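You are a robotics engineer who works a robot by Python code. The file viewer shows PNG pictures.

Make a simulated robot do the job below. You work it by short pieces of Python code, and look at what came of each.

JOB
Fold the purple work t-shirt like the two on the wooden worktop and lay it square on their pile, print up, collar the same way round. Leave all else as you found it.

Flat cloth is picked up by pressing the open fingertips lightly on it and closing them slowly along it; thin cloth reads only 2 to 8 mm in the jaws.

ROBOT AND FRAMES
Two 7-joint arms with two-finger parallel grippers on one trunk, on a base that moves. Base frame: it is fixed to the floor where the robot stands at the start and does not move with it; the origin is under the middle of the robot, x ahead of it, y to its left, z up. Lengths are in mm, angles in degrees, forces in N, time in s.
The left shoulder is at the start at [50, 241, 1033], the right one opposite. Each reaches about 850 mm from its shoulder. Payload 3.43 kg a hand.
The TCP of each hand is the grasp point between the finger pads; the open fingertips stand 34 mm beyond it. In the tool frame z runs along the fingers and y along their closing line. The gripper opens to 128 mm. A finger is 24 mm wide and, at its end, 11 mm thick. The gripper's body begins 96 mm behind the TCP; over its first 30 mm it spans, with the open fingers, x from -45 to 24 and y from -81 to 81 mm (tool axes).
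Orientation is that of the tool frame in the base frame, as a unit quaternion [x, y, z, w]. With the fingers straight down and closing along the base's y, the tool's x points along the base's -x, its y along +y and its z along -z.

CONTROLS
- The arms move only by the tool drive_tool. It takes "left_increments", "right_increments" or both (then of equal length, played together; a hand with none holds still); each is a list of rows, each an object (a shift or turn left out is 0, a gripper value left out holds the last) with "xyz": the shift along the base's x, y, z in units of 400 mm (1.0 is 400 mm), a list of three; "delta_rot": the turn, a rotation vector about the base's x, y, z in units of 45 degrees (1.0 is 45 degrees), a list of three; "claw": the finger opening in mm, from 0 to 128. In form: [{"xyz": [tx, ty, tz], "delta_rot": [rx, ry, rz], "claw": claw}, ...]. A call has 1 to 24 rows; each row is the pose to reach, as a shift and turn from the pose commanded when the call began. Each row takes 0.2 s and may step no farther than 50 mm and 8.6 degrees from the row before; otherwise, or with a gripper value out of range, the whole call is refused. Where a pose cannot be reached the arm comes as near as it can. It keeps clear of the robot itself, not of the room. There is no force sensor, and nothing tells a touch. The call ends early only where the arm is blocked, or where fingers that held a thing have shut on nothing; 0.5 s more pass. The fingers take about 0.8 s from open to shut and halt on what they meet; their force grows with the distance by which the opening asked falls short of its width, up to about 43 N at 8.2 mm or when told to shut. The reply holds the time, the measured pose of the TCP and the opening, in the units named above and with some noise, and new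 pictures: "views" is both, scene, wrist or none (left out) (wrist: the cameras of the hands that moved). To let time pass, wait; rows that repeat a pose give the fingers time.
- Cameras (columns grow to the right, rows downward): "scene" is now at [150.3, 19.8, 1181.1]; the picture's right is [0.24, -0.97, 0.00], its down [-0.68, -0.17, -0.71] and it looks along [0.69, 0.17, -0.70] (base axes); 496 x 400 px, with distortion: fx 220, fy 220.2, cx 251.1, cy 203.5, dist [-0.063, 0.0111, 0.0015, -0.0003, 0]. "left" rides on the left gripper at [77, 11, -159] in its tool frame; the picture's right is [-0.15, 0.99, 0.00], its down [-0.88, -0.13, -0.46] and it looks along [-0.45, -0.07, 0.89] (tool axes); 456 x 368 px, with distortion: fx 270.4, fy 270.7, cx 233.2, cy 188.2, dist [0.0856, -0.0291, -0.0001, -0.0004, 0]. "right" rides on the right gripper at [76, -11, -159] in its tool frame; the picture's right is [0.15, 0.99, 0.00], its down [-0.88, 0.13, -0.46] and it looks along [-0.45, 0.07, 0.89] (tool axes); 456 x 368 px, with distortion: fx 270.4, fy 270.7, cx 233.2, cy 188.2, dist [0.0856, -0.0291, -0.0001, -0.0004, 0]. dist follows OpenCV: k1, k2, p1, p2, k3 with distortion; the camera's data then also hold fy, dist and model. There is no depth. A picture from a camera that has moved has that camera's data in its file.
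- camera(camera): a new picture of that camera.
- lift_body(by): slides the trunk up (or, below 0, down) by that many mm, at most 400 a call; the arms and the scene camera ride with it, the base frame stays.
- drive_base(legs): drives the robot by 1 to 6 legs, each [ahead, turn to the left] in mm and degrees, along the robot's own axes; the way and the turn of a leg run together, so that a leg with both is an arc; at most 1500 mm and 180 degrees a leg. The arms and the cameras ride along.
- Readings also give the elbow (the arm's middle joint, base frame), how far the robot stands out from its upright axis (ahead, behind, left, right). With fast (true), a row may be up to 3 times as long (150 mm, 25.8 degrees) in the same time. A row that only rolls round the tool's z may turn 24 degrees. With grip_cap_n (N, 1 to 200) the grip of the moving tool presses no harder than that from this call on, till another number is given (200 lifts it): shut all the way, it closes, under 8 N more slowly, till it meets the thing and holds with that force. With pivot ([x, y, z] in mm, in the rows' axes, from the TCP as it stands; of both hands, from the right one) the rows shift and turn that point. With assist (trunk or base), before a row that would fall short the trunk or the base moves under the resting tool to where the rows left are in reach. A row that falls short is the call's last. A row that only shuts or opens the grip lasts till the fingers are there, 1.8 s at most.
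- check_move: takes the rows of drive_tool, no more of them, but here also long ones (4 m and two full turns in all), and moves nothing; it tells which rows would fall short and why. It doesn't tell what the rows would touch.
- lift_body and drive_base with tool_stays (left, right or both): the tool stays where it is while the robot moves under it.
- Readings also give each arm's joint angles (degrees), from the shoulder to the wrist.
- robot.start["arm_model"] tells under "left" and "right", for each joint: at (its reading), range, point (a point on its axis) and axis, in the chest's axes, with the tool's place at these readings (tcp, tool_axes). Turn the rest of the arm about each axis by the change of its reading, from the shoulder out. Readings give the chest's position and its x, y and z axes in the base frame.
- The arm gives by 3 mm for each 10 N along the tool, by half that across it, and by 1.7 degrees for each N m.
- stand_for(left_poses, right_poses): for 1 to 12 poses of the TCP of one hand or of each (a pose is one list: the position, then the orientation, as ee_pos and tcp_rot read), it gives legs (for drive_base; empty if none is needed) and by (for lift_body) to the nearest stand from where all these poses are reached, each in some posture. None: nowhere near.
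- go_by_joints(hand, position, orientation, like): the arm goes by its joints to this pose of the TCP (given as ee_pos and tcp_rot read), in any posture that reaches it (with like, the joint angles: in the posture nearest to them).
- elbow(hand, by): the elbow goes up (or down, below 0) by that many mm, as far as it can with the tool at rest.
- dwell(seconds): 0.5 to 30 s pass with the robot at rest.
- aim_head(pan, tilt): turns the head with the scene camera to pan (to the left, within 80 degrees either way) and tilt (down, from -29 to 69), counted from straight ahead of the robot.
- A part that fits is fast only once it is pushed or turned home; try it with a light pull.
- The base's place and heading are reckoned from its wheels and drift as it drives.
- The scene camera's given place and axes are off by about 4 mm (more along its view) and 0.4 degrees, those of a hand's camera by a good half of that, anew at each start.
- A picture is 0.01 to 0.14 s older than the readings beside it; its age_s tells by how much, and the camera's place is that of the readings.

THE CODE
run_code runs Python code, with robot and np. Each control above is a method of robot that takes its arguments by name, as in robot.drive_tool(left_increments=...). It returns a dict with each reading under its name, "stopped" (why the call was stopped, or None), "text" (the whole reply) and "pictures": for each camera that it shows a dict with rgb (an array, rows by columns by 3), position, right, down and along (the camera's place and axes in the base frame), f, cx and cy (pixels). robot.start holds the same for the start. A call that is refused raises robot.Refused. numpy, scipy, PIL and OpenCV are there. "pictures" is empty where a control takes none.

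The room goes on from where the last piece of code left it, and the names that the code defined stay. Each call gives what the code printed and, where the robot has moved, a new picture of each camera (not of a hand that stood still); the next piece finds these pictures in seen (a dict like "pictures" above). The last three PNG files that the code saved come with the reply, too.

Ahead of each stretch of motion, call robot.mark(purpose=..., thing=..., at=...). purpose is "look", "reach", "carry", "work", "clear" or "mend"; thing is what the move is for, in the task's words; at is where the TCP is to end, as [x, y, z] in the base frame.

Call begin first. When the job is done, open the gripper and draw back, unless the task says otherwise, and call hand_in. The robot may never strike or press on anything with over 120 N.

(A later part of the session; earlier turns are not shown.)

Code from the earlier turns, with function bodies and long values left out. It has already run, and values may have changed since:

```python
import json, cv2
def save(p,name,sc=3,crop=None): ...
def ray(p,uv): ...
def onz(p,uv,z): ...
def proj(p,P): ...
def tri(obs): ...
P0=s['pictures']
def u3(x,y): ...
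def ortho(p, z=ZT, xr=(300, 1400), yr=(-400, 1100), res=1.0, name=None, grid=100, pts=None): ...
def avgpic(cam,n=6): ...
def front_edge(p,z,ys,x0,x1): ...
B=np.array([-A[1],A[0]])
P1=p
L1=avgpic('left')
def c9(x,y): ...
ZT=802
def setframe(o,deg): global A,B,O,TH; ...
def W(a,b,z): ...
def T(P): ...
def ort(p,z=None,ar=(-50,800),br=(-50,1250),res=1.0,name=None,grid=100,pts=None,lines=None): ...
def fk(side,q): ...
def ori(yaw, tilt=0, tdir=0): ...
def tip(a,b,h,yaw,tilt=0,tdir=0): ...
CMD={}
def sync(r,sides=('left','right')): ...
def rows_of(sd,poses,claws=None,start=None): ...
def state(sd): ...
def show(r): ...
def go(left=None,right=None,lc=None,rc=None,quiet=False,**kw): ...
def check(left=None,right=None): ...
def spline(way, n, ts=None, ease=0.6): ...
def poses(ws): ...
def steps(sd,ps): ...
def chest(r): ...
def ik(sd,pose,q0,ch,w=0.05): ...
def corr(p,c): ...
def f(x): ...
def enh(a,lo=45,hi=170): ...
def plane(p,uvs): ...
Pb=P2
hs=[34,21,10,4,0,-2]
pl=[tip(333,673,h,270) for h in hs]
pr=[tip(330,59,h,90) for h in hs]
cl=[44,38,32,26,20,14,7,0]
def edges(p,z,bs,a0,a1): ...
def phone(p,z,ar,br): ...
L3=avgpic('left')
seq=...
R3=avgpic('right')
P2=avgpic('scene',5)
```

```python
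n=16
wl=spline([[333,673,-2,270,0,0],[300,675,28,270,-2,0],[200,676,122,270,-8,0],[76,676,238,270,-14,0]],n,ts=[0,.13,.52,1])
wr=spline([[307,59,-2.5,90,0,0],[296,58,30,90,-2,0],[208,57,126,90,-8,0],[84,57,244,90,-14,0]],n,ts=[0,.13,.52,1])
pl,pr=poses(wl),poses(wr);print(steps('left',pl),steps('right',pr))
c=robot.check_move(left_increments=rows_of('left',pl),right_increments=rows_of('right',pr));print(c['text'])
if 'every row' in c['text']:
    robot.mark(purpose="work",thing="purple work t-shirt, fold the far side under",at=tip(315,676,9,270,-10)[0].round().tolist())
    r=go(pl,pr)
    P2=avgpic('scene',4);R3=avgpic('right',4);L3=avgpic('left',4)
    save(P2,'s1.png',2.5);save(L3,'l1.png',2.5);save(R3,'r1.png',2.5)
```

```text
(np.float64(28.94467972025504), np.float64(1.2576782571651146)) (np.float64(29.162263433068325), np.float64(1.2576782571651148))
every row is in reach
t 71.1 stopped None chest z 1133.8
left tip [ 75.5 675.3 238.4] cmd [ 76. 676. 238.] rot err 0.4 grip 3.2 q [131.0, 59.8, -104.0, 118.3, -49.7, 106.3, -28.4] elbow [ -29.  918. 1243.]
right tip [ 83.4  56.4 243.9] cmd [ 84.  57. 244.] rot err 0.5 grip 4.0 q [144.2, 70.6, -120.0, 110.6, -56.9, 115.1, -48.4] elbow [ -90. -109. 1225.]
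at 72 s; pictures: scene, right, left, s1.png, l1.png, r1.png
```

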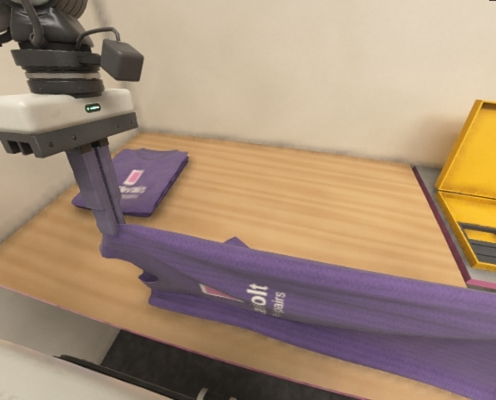

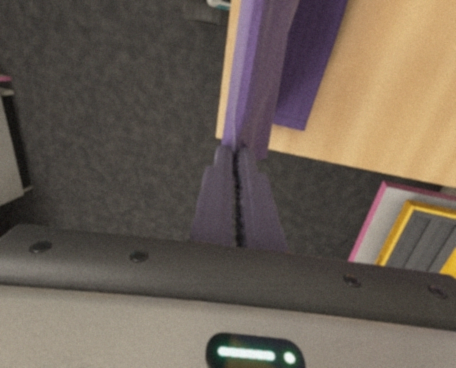

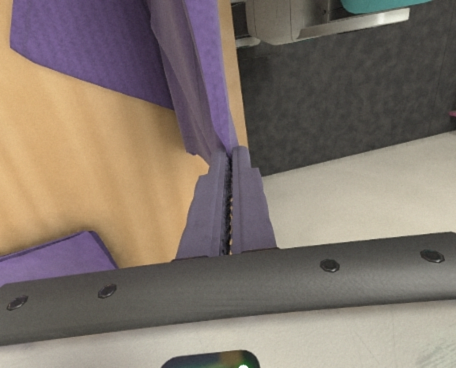

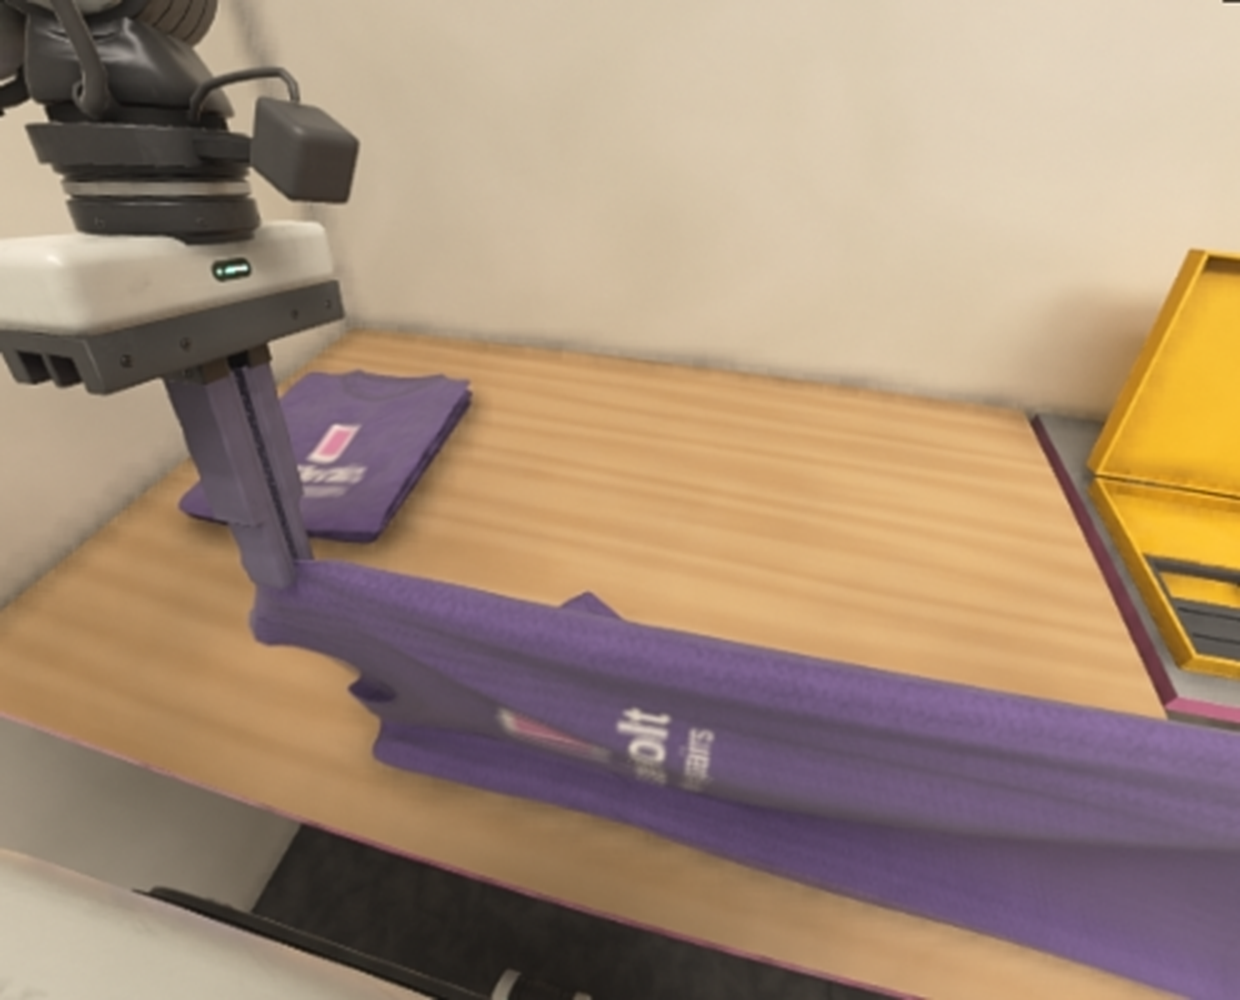

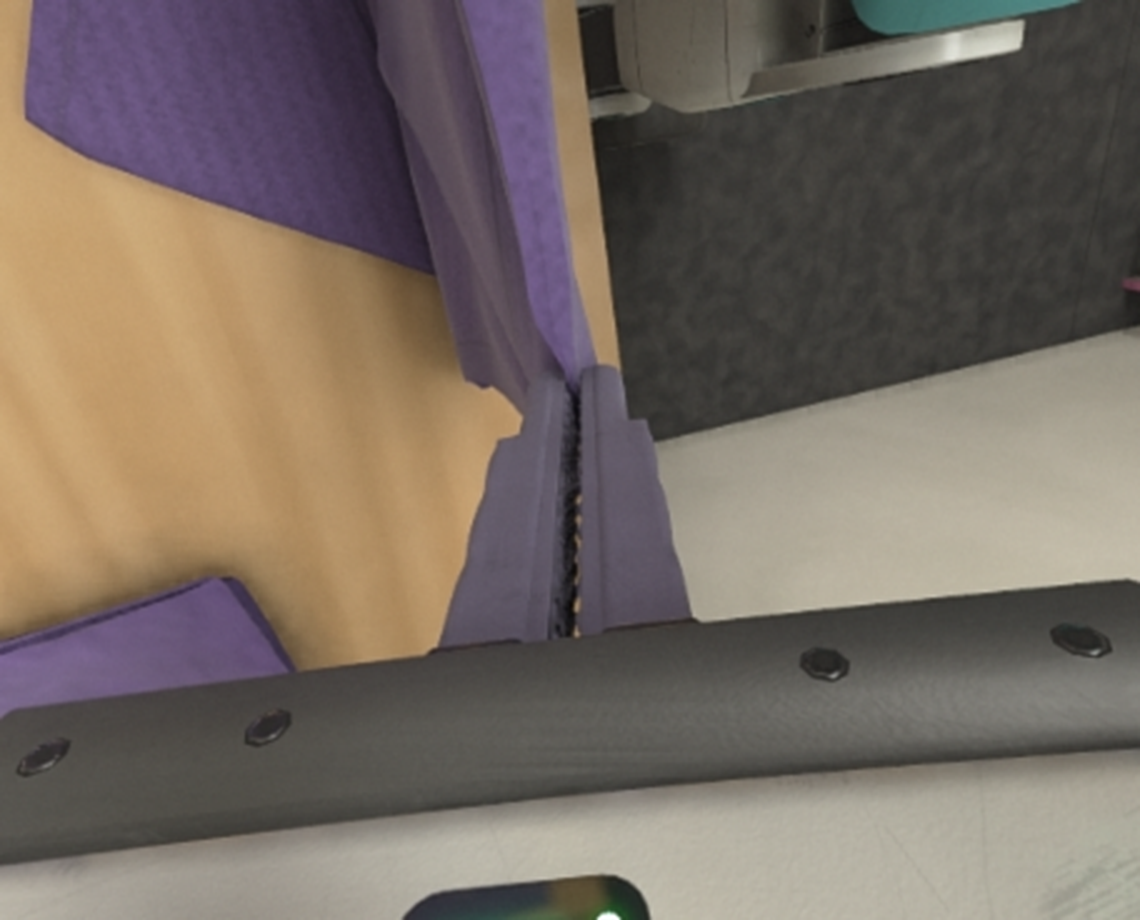

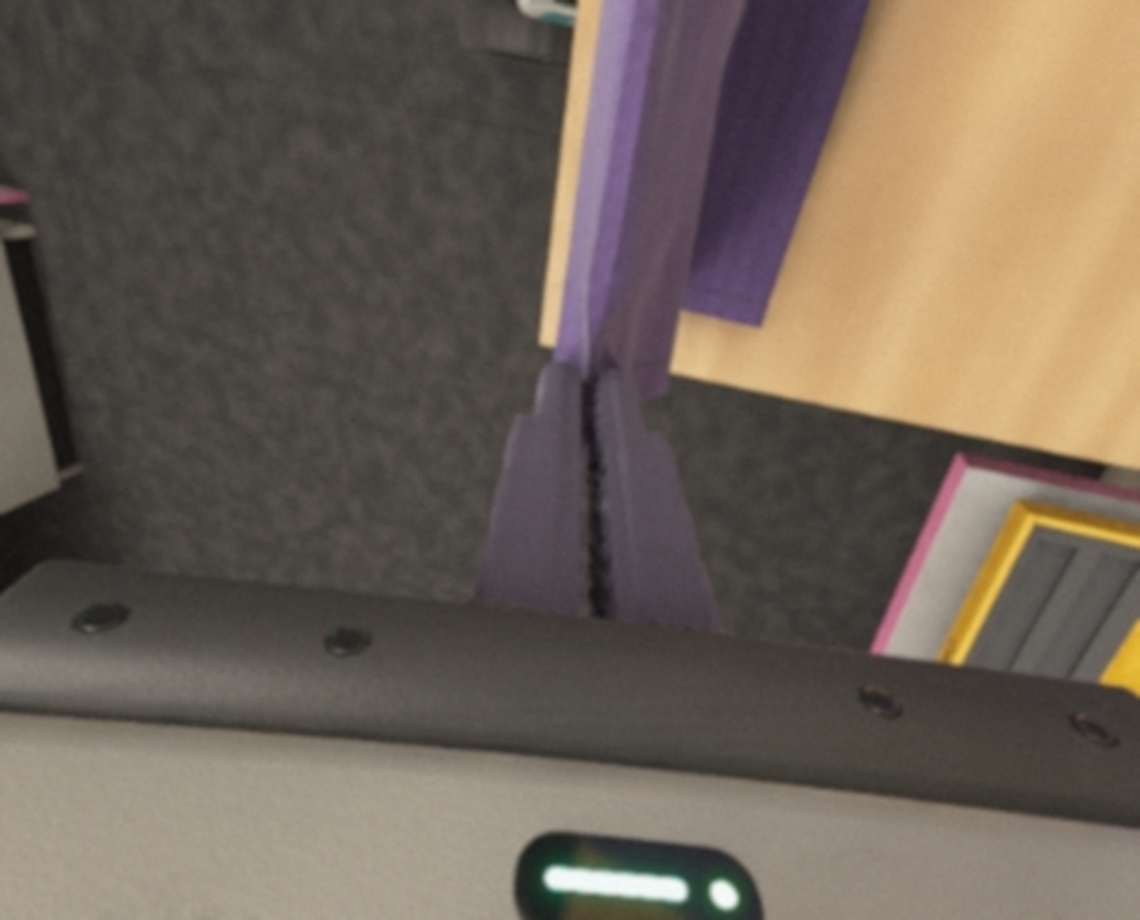

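```python
def onb(p,uv,b):
    d=ray(p,uv)[0];t=(b-T(p['position'])[0,1])/(d@B);return (T(p['position']+t*d)[0]-[0,0,ZT]).round(1)
def u25(x,y): return ((x+.5)/2.5-.5,(y+.5)/2.5-.5)
L3=avgpic('left',10)
save(enh(L3['rgb'],30,150),'l1.png',6,(90,0,270,190))
save(enh(R3['rgb'],30,150),'r1.png',6,(200,0,370,180))
print('near sleeve tip',T(onz(L3,u25(25,119),ZT)),T(onz(P2,u25(589,592),ZT+2)))
print('near flap corner',T(onz(R3,u25(762,325),ZT)),T(onz(R3,u25(868,0),ZT)))
print('far flap corner',onb(R3,u25(668,394),36))
for b in (550,565,580): print(onb(L3,u25(378,60),b),onb(L3,u25(368,0),b))
print(onb(L3,u25(465,380),676))
print(T(L3['position']))
```

```text
near sleeve tip [[276.98812015 565.35187231 802.        ]] [[275.31393397 564.1133349  804.        ]]
near flap corner [[139.72881087  37.96095663 802.        ]] [[146.68423365 200.651237   802.        ]]
far flap corner [101.8  36.  157.2]
[110.4 550.  -89.1] [108.4 550.  106.1]
[110.2 565.   69.3] [108.8 565.  204.7]
[110.  580.  227.7] [109.2 580.  303.3]
[107.5 676.  181.7]
[[ 109.80212621  599.00329138 1230.3       ]]
at 72 s; pictures: l1.png, r1.png
```

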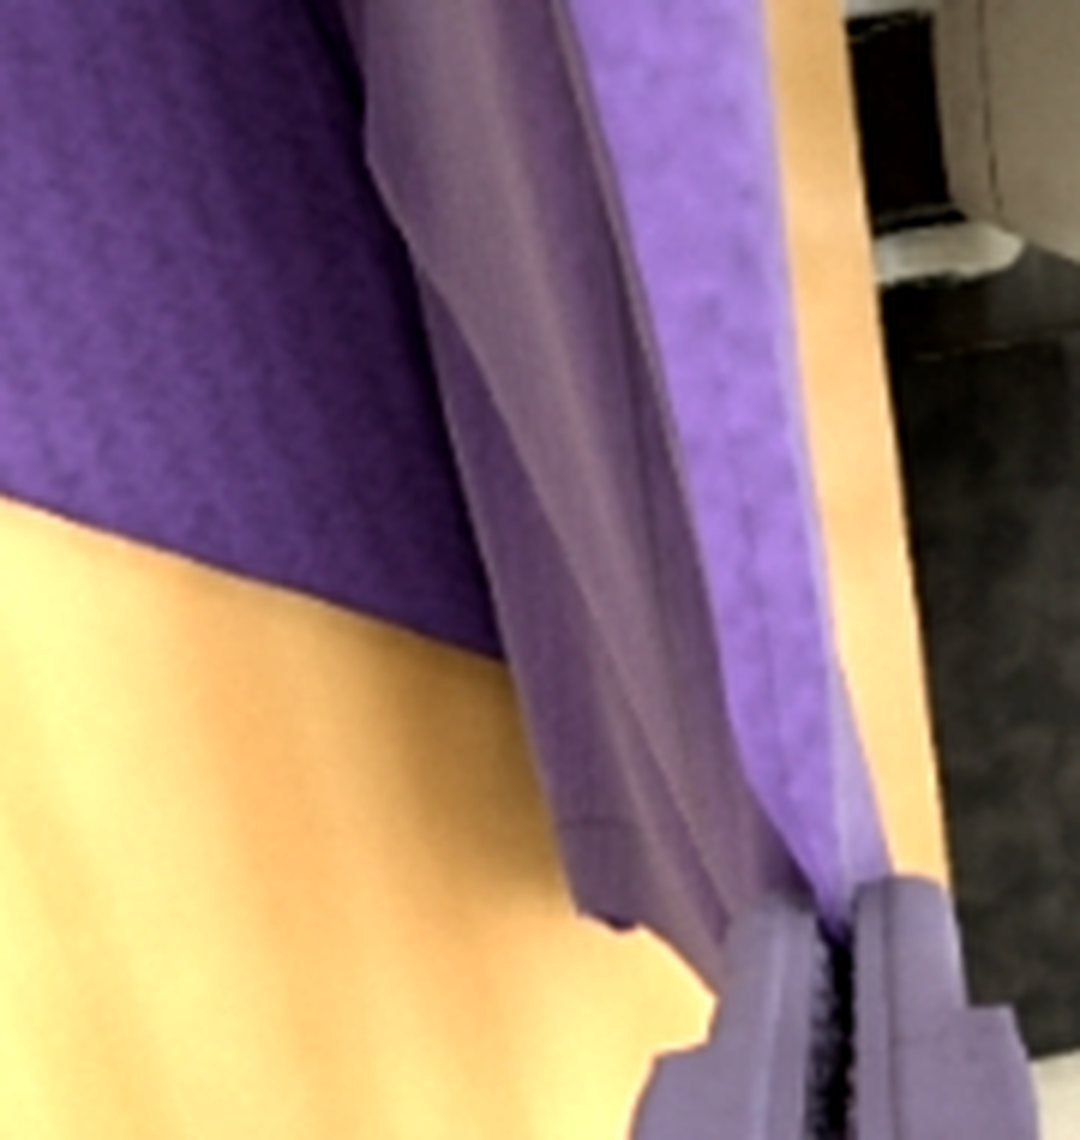

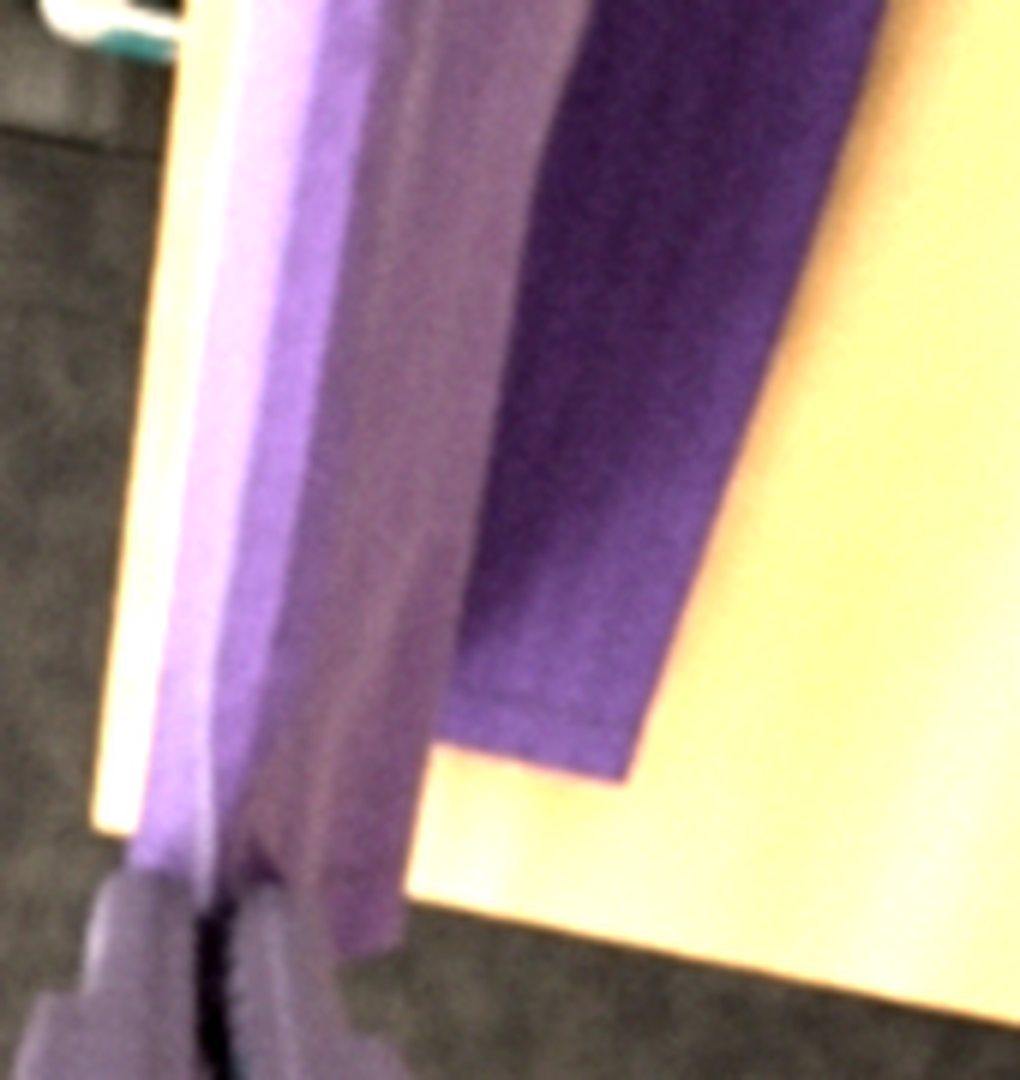

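```python
n=20
pathL=[(76,238,-14),(70,217,-14),(86,208,-15),(120,203,-16),(152,184,-17),(184,143,-18),(200,112,-18)]
pathR=[(84,244,-14),(79,221,-14),(96,211,-15),(131,205,-16),(164,186,-17),(197,144,-18),(213,112,-18)]
wl=spline([[a,676,h,270,t,0] for a,h,t in pathL],n,ease=.3)
wr=spline([[a,57,h,90,t,0] for a,h,t in pathR],n,ease=.3)
pl,pr=poses(wl),poses(wr);print(steps('left',pl),steps('right',pr))
c=robot.check_move(left_increments=rows_of('left',pl),right_increments=rows_of('right',pr));print(c['text'])
if 'every row' in c['text']:
    r=go(pl,pr)
    P2=avgpic('scene',4);R3=avgpic('right',4);L3=avgpic('left',4)
    save(P2,'s1.png',2.5);save(enh(L3['rgb'],30,190),'l1.png',2.5);save(enh(R3['rgb'],30,190),'r1.png',2.5)
```

```text
(np.float64(12.220943894879584), np.float64(0.560041370704295)) (np.float64(12.618130916036911), np.float64(0.5676002633424488))
every row is in reach
t 76.8 stopped None chest z 1134.3
left tip [199.7 675.4 111.9] cmd [200. 676. 112.] rot err 0.2 grip 3.2 q [110.6, 45.8, -112.5, 93.3, -63.8, 94.9, -46.2] elbow [  55.  868. 1208.]
right tip [213.1  56.3 112.3] cmd [213.  57. 112.] rot err 0.3 grip 4.0 q [117.5, 51.3, -125.1, 83.9, -63.7, 95.7, -64.9] elbow [  21.  -54. 1220.]
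at 77 s; pictures: scene, right, left, s1.png, l1.png, r1.png
```

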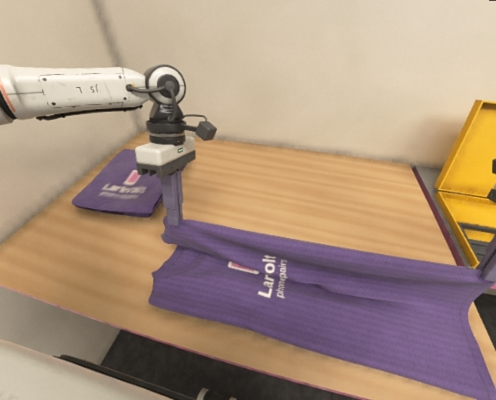

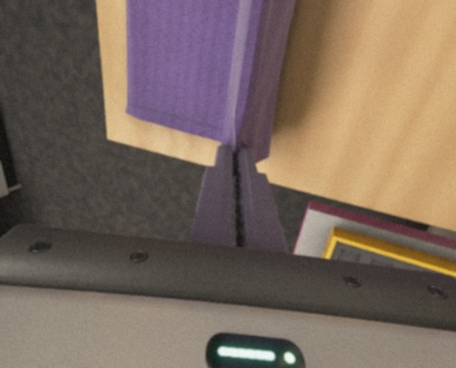

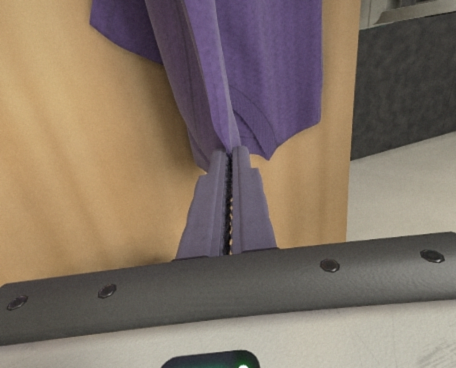

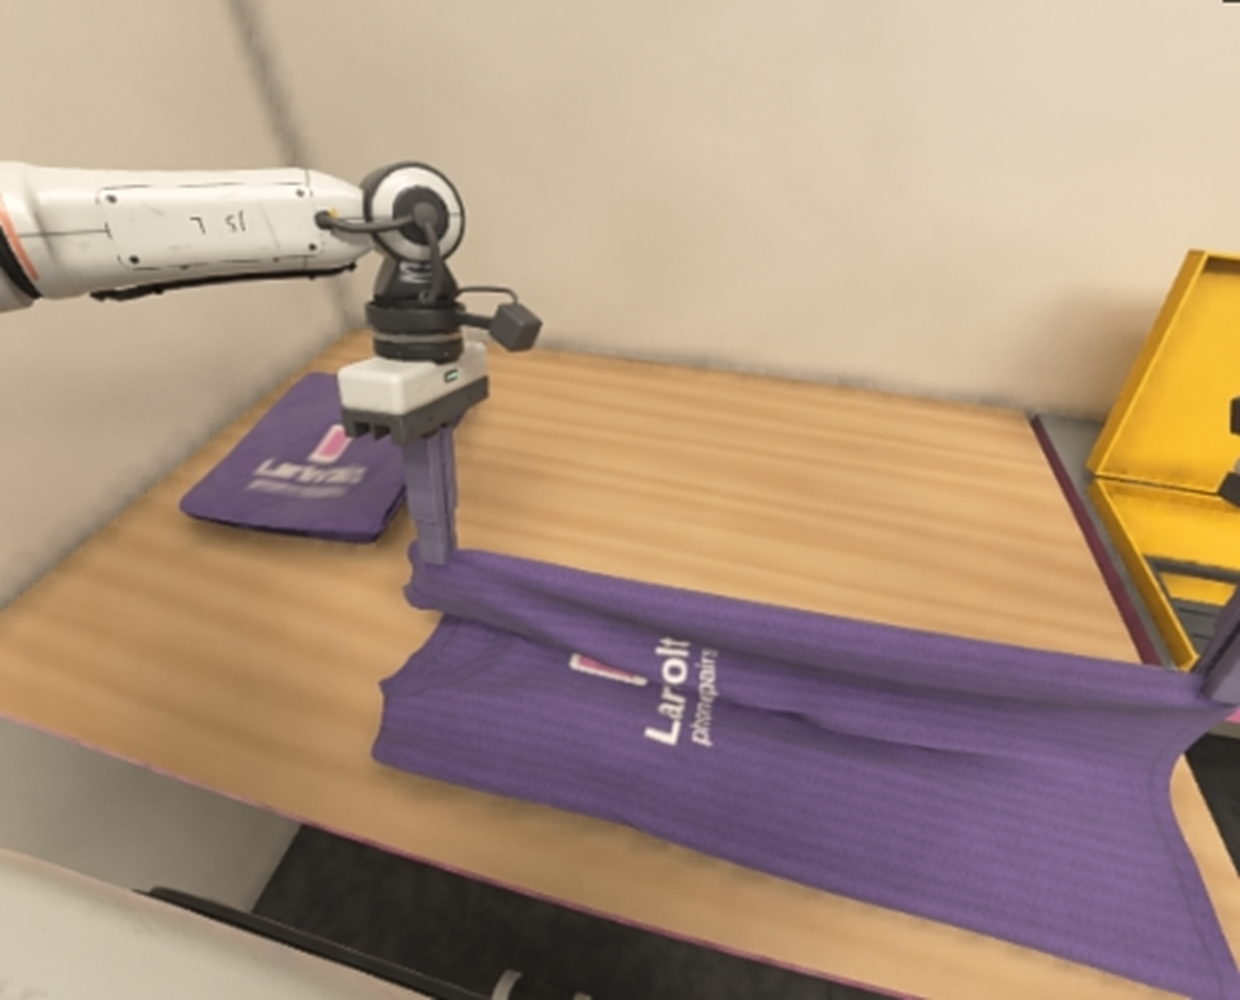

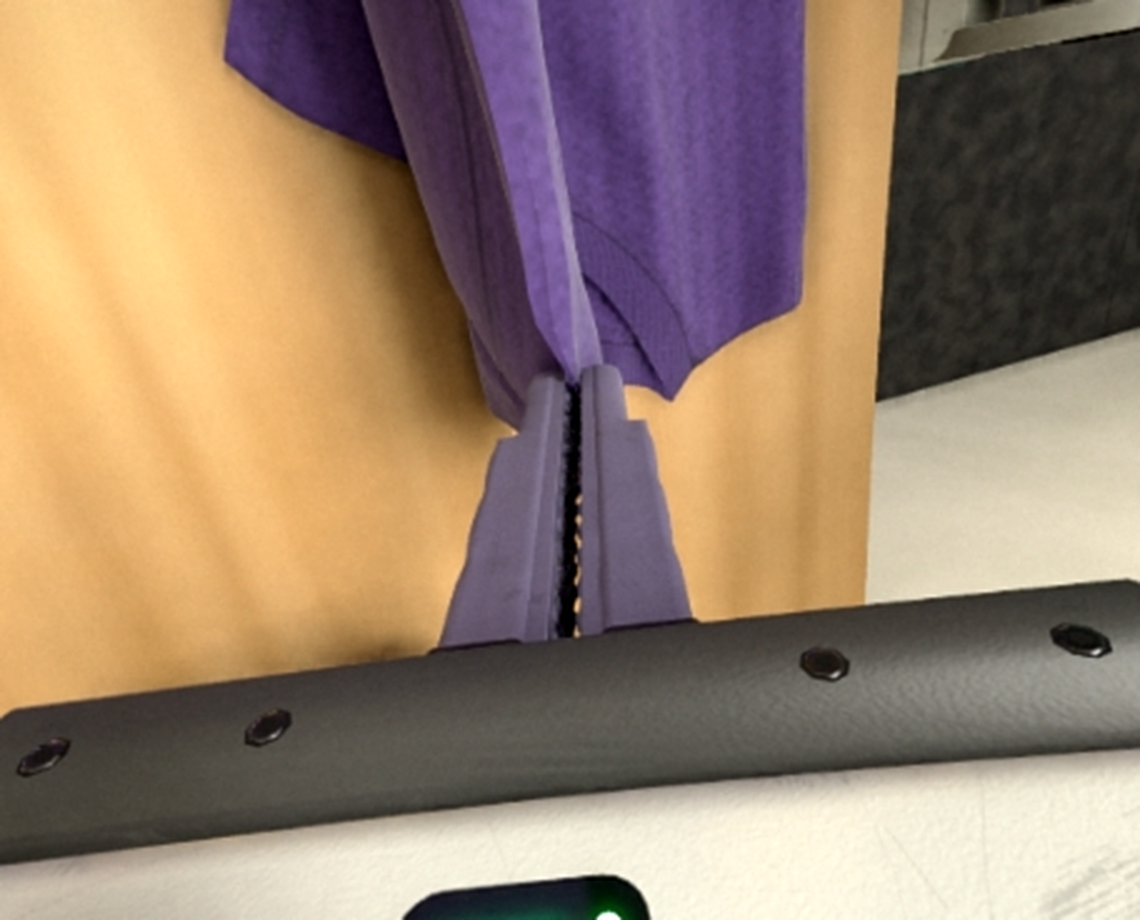

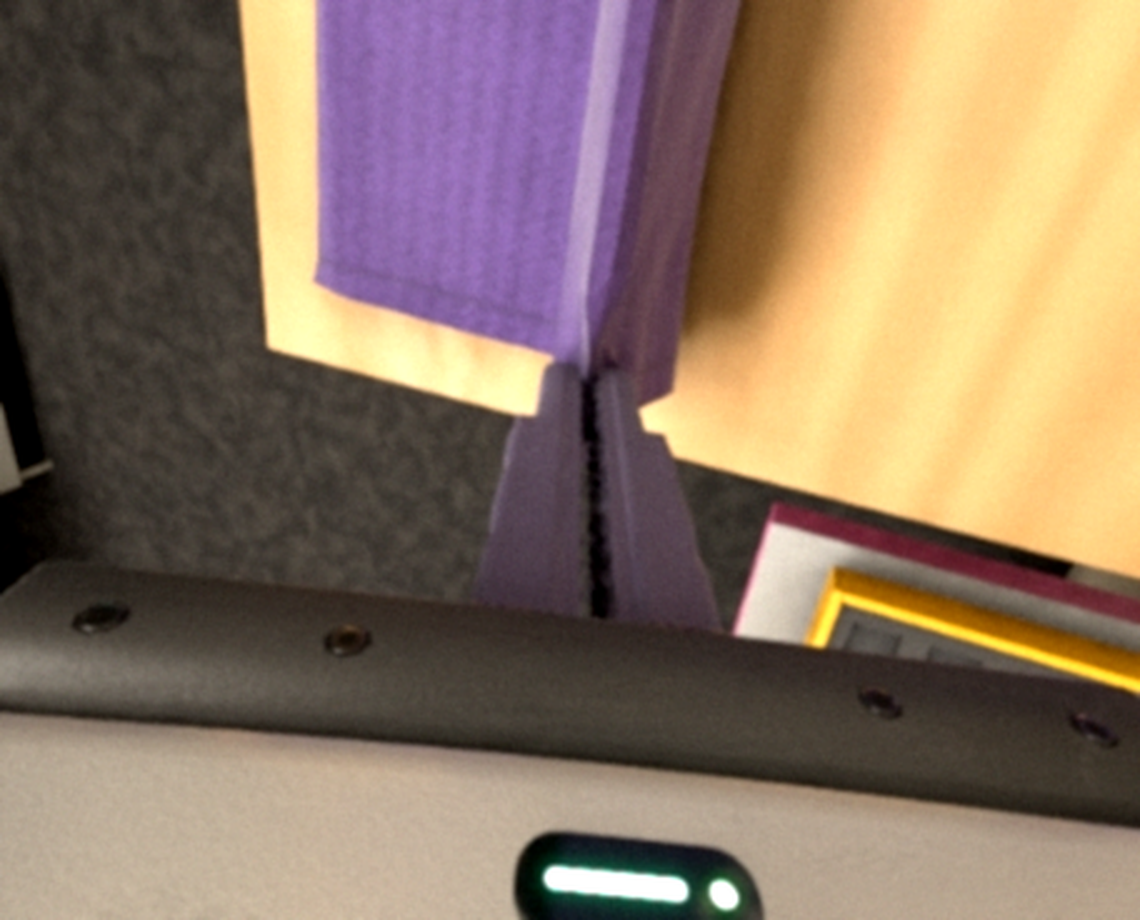

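```python
print(onb(R3,u25(672,392),36),onb(R3,u25(672,392),39))
def onh(p,uv,h): return (T(onz(p,uv,ZT+h))[0]-[0,0,ZT]).round(1)
for uv in ((690,250),(715,120),(740,0)): print(onh(R3,u25(*uv),32))
for uv in ((365,0),(405,150),(440,250)): print('L',onh(L3,u25(*uv),20))
n=22
pathL=[(200,112,-18),(209,86,-19),(220,77,-20),(242,72,-20),(265,68,-21),(285,57,-22),(301,37,-24),(313,10,-25)]
wl=spline([[a,676,h,270,t,0] for a,h,t in pathL],n,ease=.3)
wr=spline([[a+13,57,h,90,t,0] for a,h,t in pathL],n,ease=.3)
pl,pr=poses(wl),poses(wr);print(steps('left',pl),steps('right',pr))
c=robot.check_move(left_increments=rows_of('left',pl),right_increments=rows_of('right',pr));print(c['text'])
print(wl[:,[0,2,4]].round().T)
```

```text
[226.  36.  21.] [227.1  39.   29.8]
[222.5  95.2  32. ]
[221.5 137.6  32. ]
[221.3 170.7  32. ]
L [227.3 556.3  20. ]
L [226.5 599.4  20. ]
L [222.7 634.2  20. ]
(np.float64(9.150470122940781), np.float64(0.7270175483797673)) (np.float64(9.150470122940785), np.float64(0.727017548379765))
right hand would fall short: row 20, 21, 22 (row 20: the arm is stretched; short by 7.0 mm and 0.0 degrees; no clear posture reaches the last pose from here; it does with the base 100.0 mm ahead and 0.0 to the left; it does with the tool turned by [2.0, -15.0, 0.0] degrees about the base axes; with assist the robot looks for a place from which the rows are in reach)
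[[201. 202. 205. 208. 212. 219. 226. 234. 243. 252. 260. 269. 277. 284.
  290. 295. 300. 303. 306. 309. 311. 313.]
 [106. 100.  94.  88.  82.  78.  75.  73.  72.  70.  69.  67.  63.  58.
   52.  46.  39.  33.  27.  21.  15.  10.]
 [-18. -18. -19. -19. -19. -20. -20. -20. -20. -20. -21. -21. -22. -22.
  -22. -23. -24. -24. -25. -25. -25. -25.]]
at 77 s; pictures: scene
```

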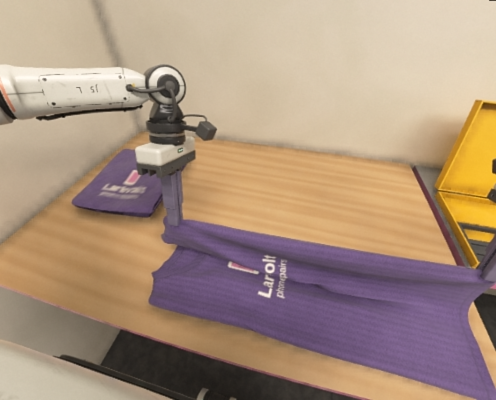

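```python
n=22
pathL=[(200,112,-18),(207,91,-19),(218,82,-20),(240,78,-20),(263,73,-20),(283,61,-20),(300,39,-19),(313,10,-18)]
wl=spline([[a,676,h,270,t,0] for a,h,t in pathL],n,ease=.3)
wr=spline([[a+13,57,h,90,t,0] for a,h,t in pathL],n,ease=.3)
pl,pr=poses(wl),poses(wr);print(steps('left',pl),steps('right',pr))
c=robot.check_move(left_increments=rows_of('left',pl),right_increments=rows_of('right',pr));print(c['text'])
if 'every row' in c['text']:
    r=go(pl,pr)
    P2=avgpic('scene',5);R3=avgpic('right',4);L3=avgpic('left',4)
    ort(P2,z=804,ar=(0,480),br=(-30,800),res=.7,name='o1.png',grid=50)
    save(enh(L3['rgb'],30,190),'l1.png',2.5);save(enh(R3['rgb'],30,190),'r1.png',2.5)
```

```text
(np.float64(8.932237756477468), np.float64(0.6471487792538098)) (np.float64(8.932237756477562), np.float64(0.647148779253808))
every row is in reach
t 82.2 stopped None chest z 1134.3
left tip [313.  675.   10.4] cmd [313. 676.  10.] rot err 0.2 grip 3.2 q [92.7, 25.9, -112.0, 52.3, -67.5, 91.9, -66.5] elbow [ 124.  778. 1140.]
right tip [325.7  56.4  10.1] cmd [326.  57.  10.] rot err 0.4 grip 4.0 q [93.0, 27.6, -120.9, 37.2, -62.6, 92.6, -84.9] elbow [ 116.   49. 1139.]
at 82 s; pictures: scene, right, left, o1.png, l1.png, r1.png
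```

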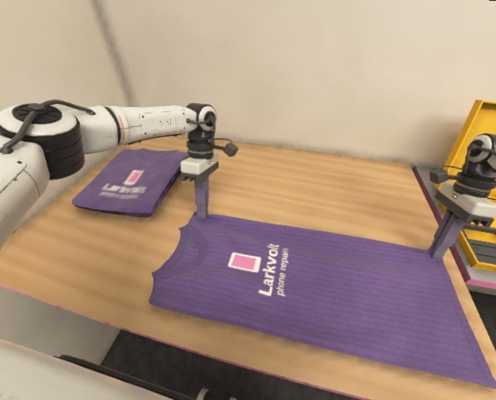

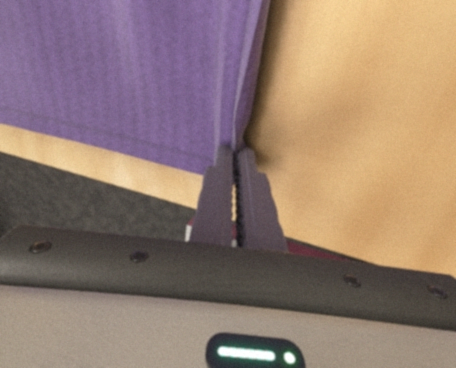

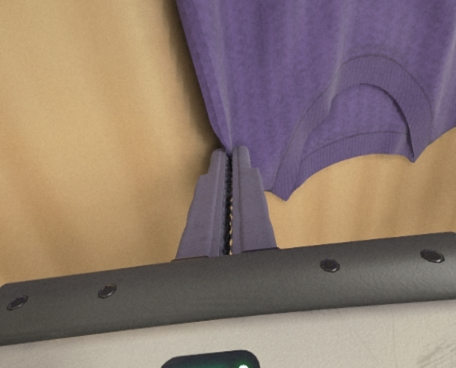

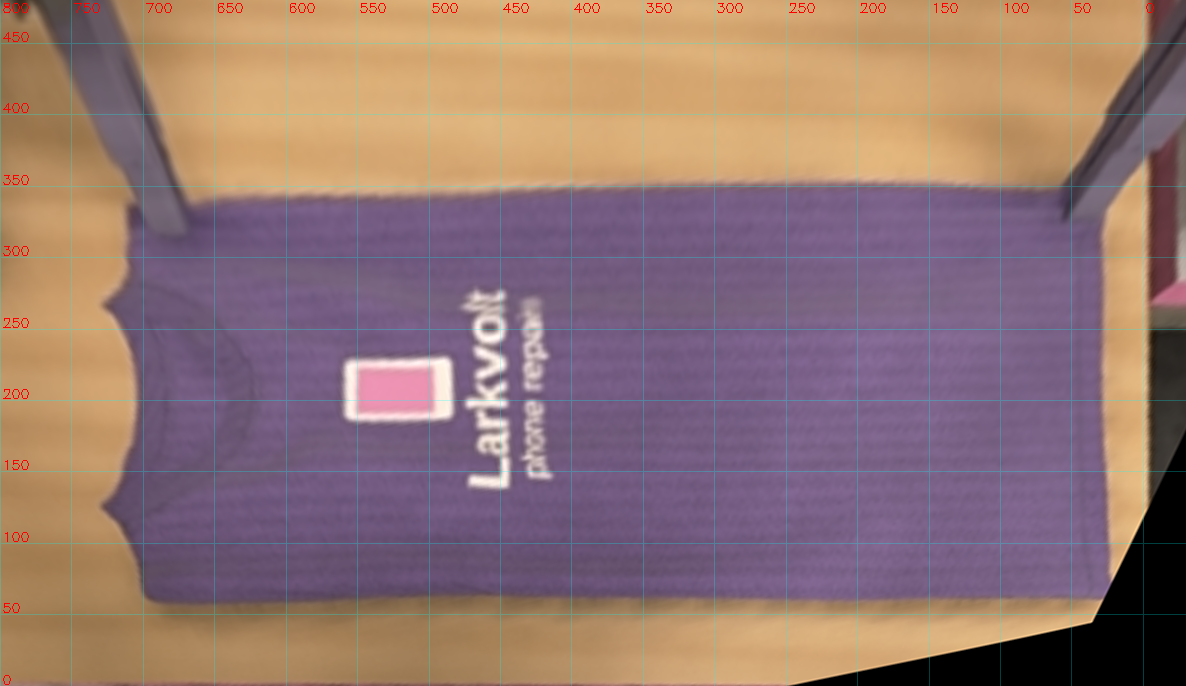

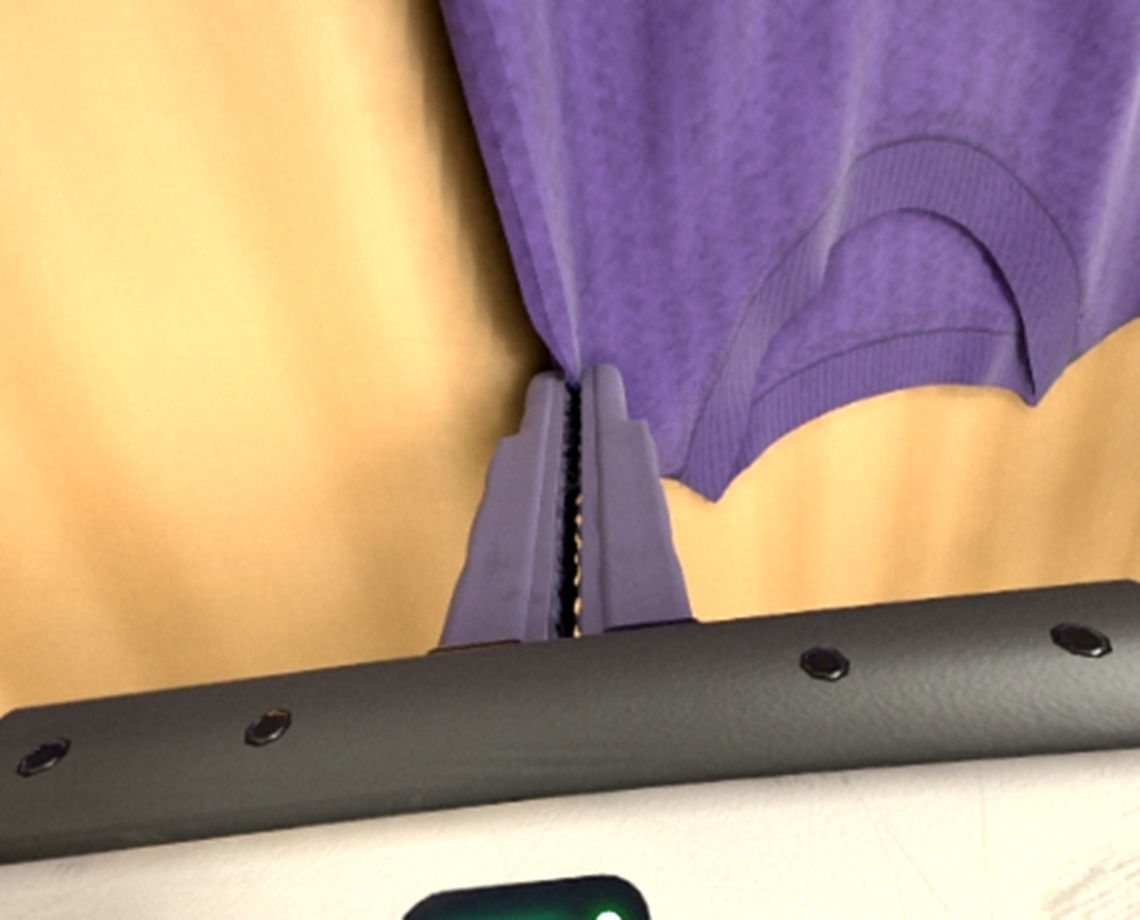

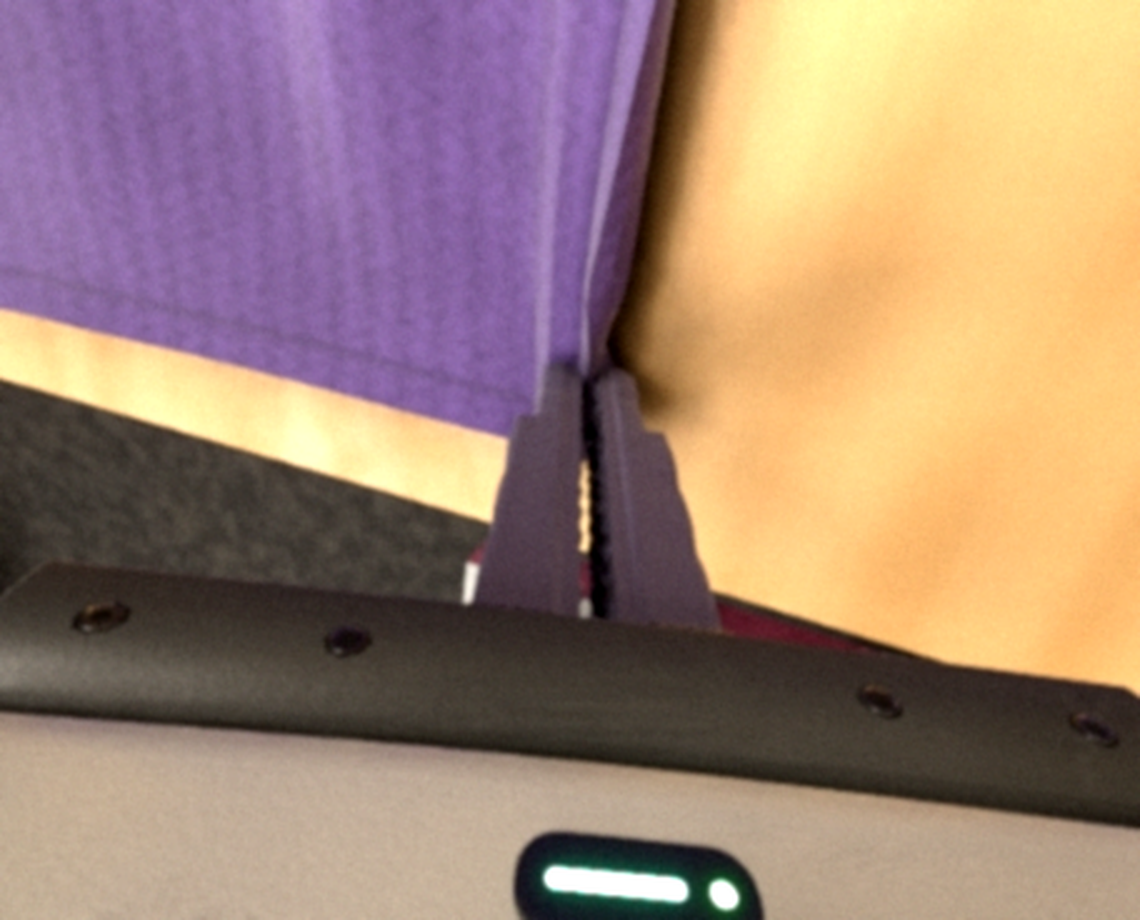

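```python
seqL=[(317,10,-18),(321,10,-18),(322,10,-18)]
r=go([tip(a,676,h,270,t) for a,h,t in seqL],None,quiet=True)
robot.mark(purpose="clear",thing="purple work t-shirt, far fold",at=tip(335,676,45,270)[0].round().tolist())
seq=[(0,10,-18,13),(4,13,-17,26),(9,21,-15,36),(12,40,-12,44)]
pl=[tip(322+d,676,h,270,t) for d,h,t,c in seq];pr=[tip(326+d,57,h,90,t) for d,h,t,c in seq];cl=[q[3] for q in seq]
n=16
wl=spline([[334,676,40,270,-12,0],[310,650,75,279,-8,0],[74,385,55,360,0,0]],n,ease=.3)
wr=spline([[338,57,40,90,-12,0],[338,90,75,80,-8,0],[326,385,55,0,0,0]],n,ts=[0,.13,1],ease=.3)
c=robot.check_move(left_increments=rows_of('left',pl+poses(wl)),right_increments=rows_of('right',pr+poses(wr)));print(c)
print(steps('left',pl+poses(wl)),steps('right',pr+poses(wr)))
if 'every row' in c['text']:
    r=go(pl,pr,cl,cl)
    P3=avgpic('scene',5);R3=avgpic('right',3);L3=avgpic('left',3)
    ort(P3,z=812,ar=(0,480),br=(-30,800),res=.7,name='o1.png',grid=50)
    save(P3,'s1.png',3)
```

```text
{'stopped': None, 'text': 'every row is in reach', 'every row is in reach': '', 'pictures': {}}
(np.float64(29.159664522466805), np.float64(6.620196134751371)) (np.float64(24.759160172196367), np.float64(6.671215033557027))
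t 85.2 stopped None chest z 1133.8
left tip [334.3 674.8  40. ] cmd [334. 676.  40.] rot err 0.3 grip 44.2 q [98.1, 27.9, -113.6, 57.5, -67.9, 88.2, -64.2] elbow [ 118.  788. 1166.]
right tip [337.3  56.   40.3] cmd [338.  57.  40.] rot err 0.4 grip 43.8 q [100.4, 32.6, -123.4, 48.5, -62.4, 87.4, -80.3] elbow [ 101.   23. 1172.]
at 85 s; pictures: scene, right, left, o1.png, s1.png
```

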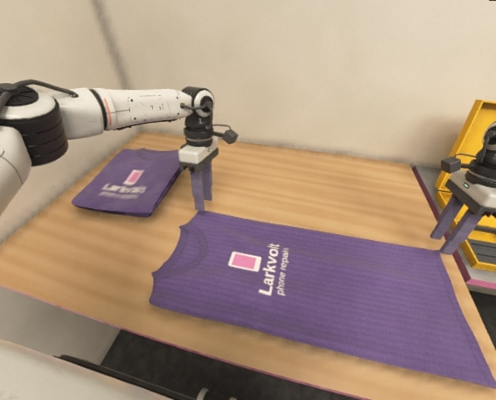

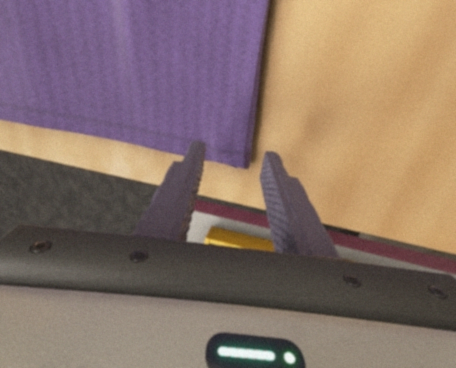

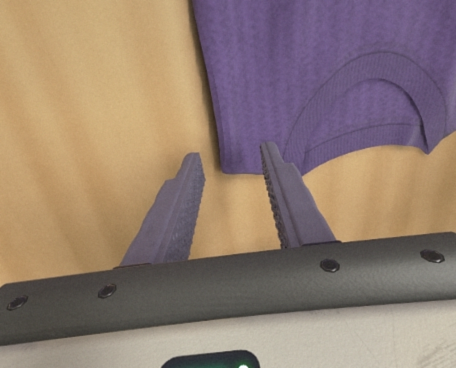

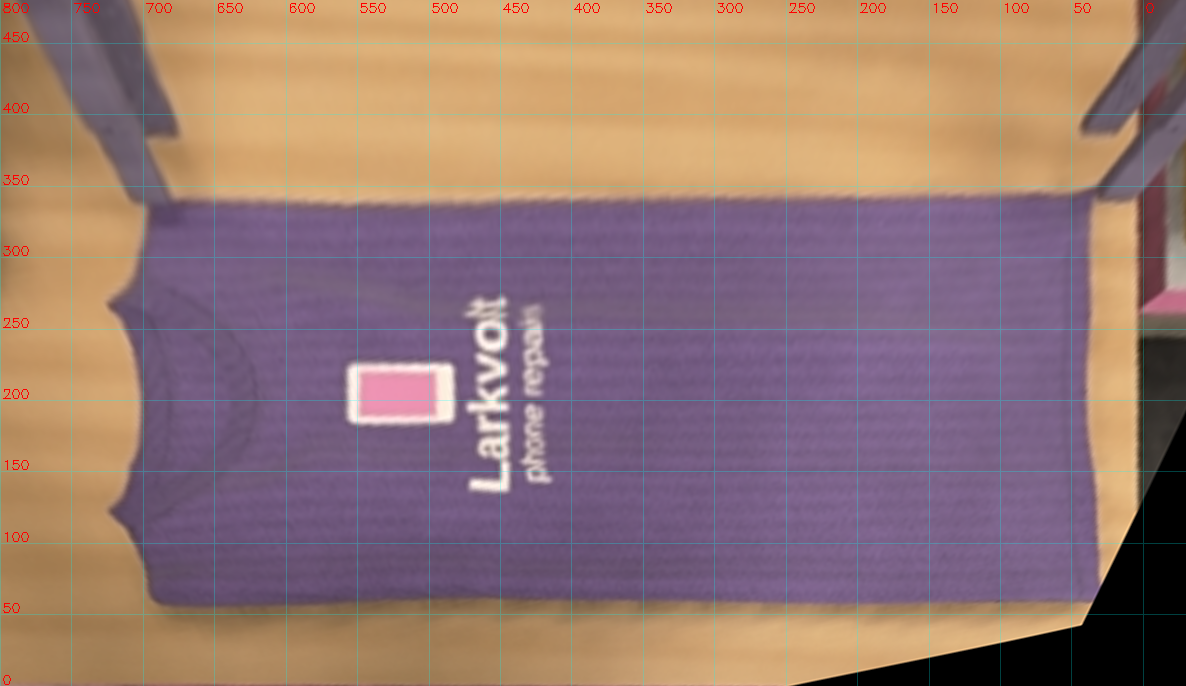

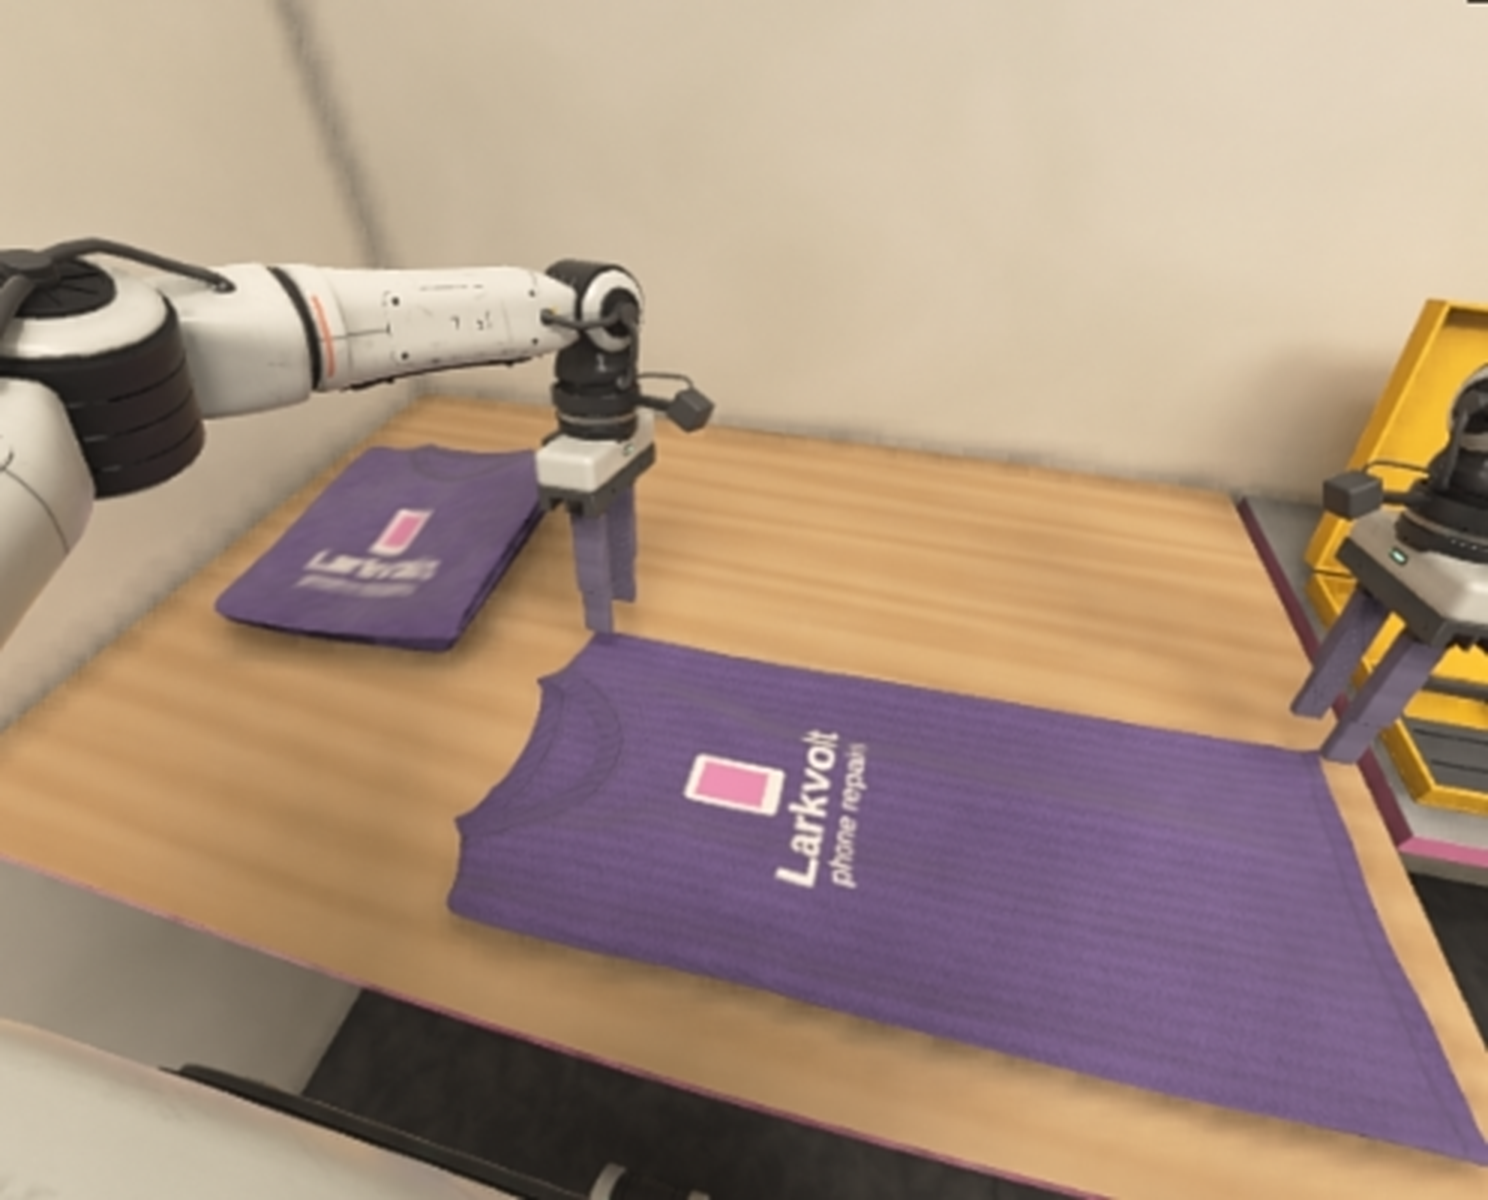

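```python
P3=avgpic('scene',10)
ort(P1,z=836,ar=(200,800),br=(760,1260),res=.5,name='o1.png',grid=50)
ort(L1,z=836,ar=(200,800),br=(760,1260),res=.5,name='o2.png',grid=50)
ort(P3,z=800,ar=(-100,850),br=(760,1360),res=1,name='o3.png',grid=50)
for z in (830,834,838,842):
    print(z,phone(P1,z,(330,520),(880,1060)),phone(L1,z,(330,520),(880,1060)),phone(P0['scene'],z,(330,520),(880,1060)))
for z in (802,806,810):
    print(z,phone(P3,z,(100,300),(450,620)))
```

```text
830 (np.float64(417.3), np.float64(967.1)) (np.float64(410.3), np.float64(965.5)) (np.float64(410.5), np.float64(968.5))
834 (np.float64(413.0), np.float64(962.4)) (np.float64(408.1), np.float64(962.7)) (np.float64(402.1), np.float64(961.4))
838 (np.float64(408.8), np.float64(957.7)) (np.float64(405.9), np.float64(960.0)) (np.float64(393.7), np.float64(954.3))
842 (np.float64(404.5), np.float64(953.0)) (np.float64(403.7), np.float64(957.3)) (np.float64(385.4), np.float64(947.1))
802 (np.float64(210.1), np.float64(523.8))
806 (np.float64(207.7), np.float64(523.0))
810 (np.float64(205.5), np.float64(522.4))
at 85 s; pictures: o1.png, o2.png, o3.png
```

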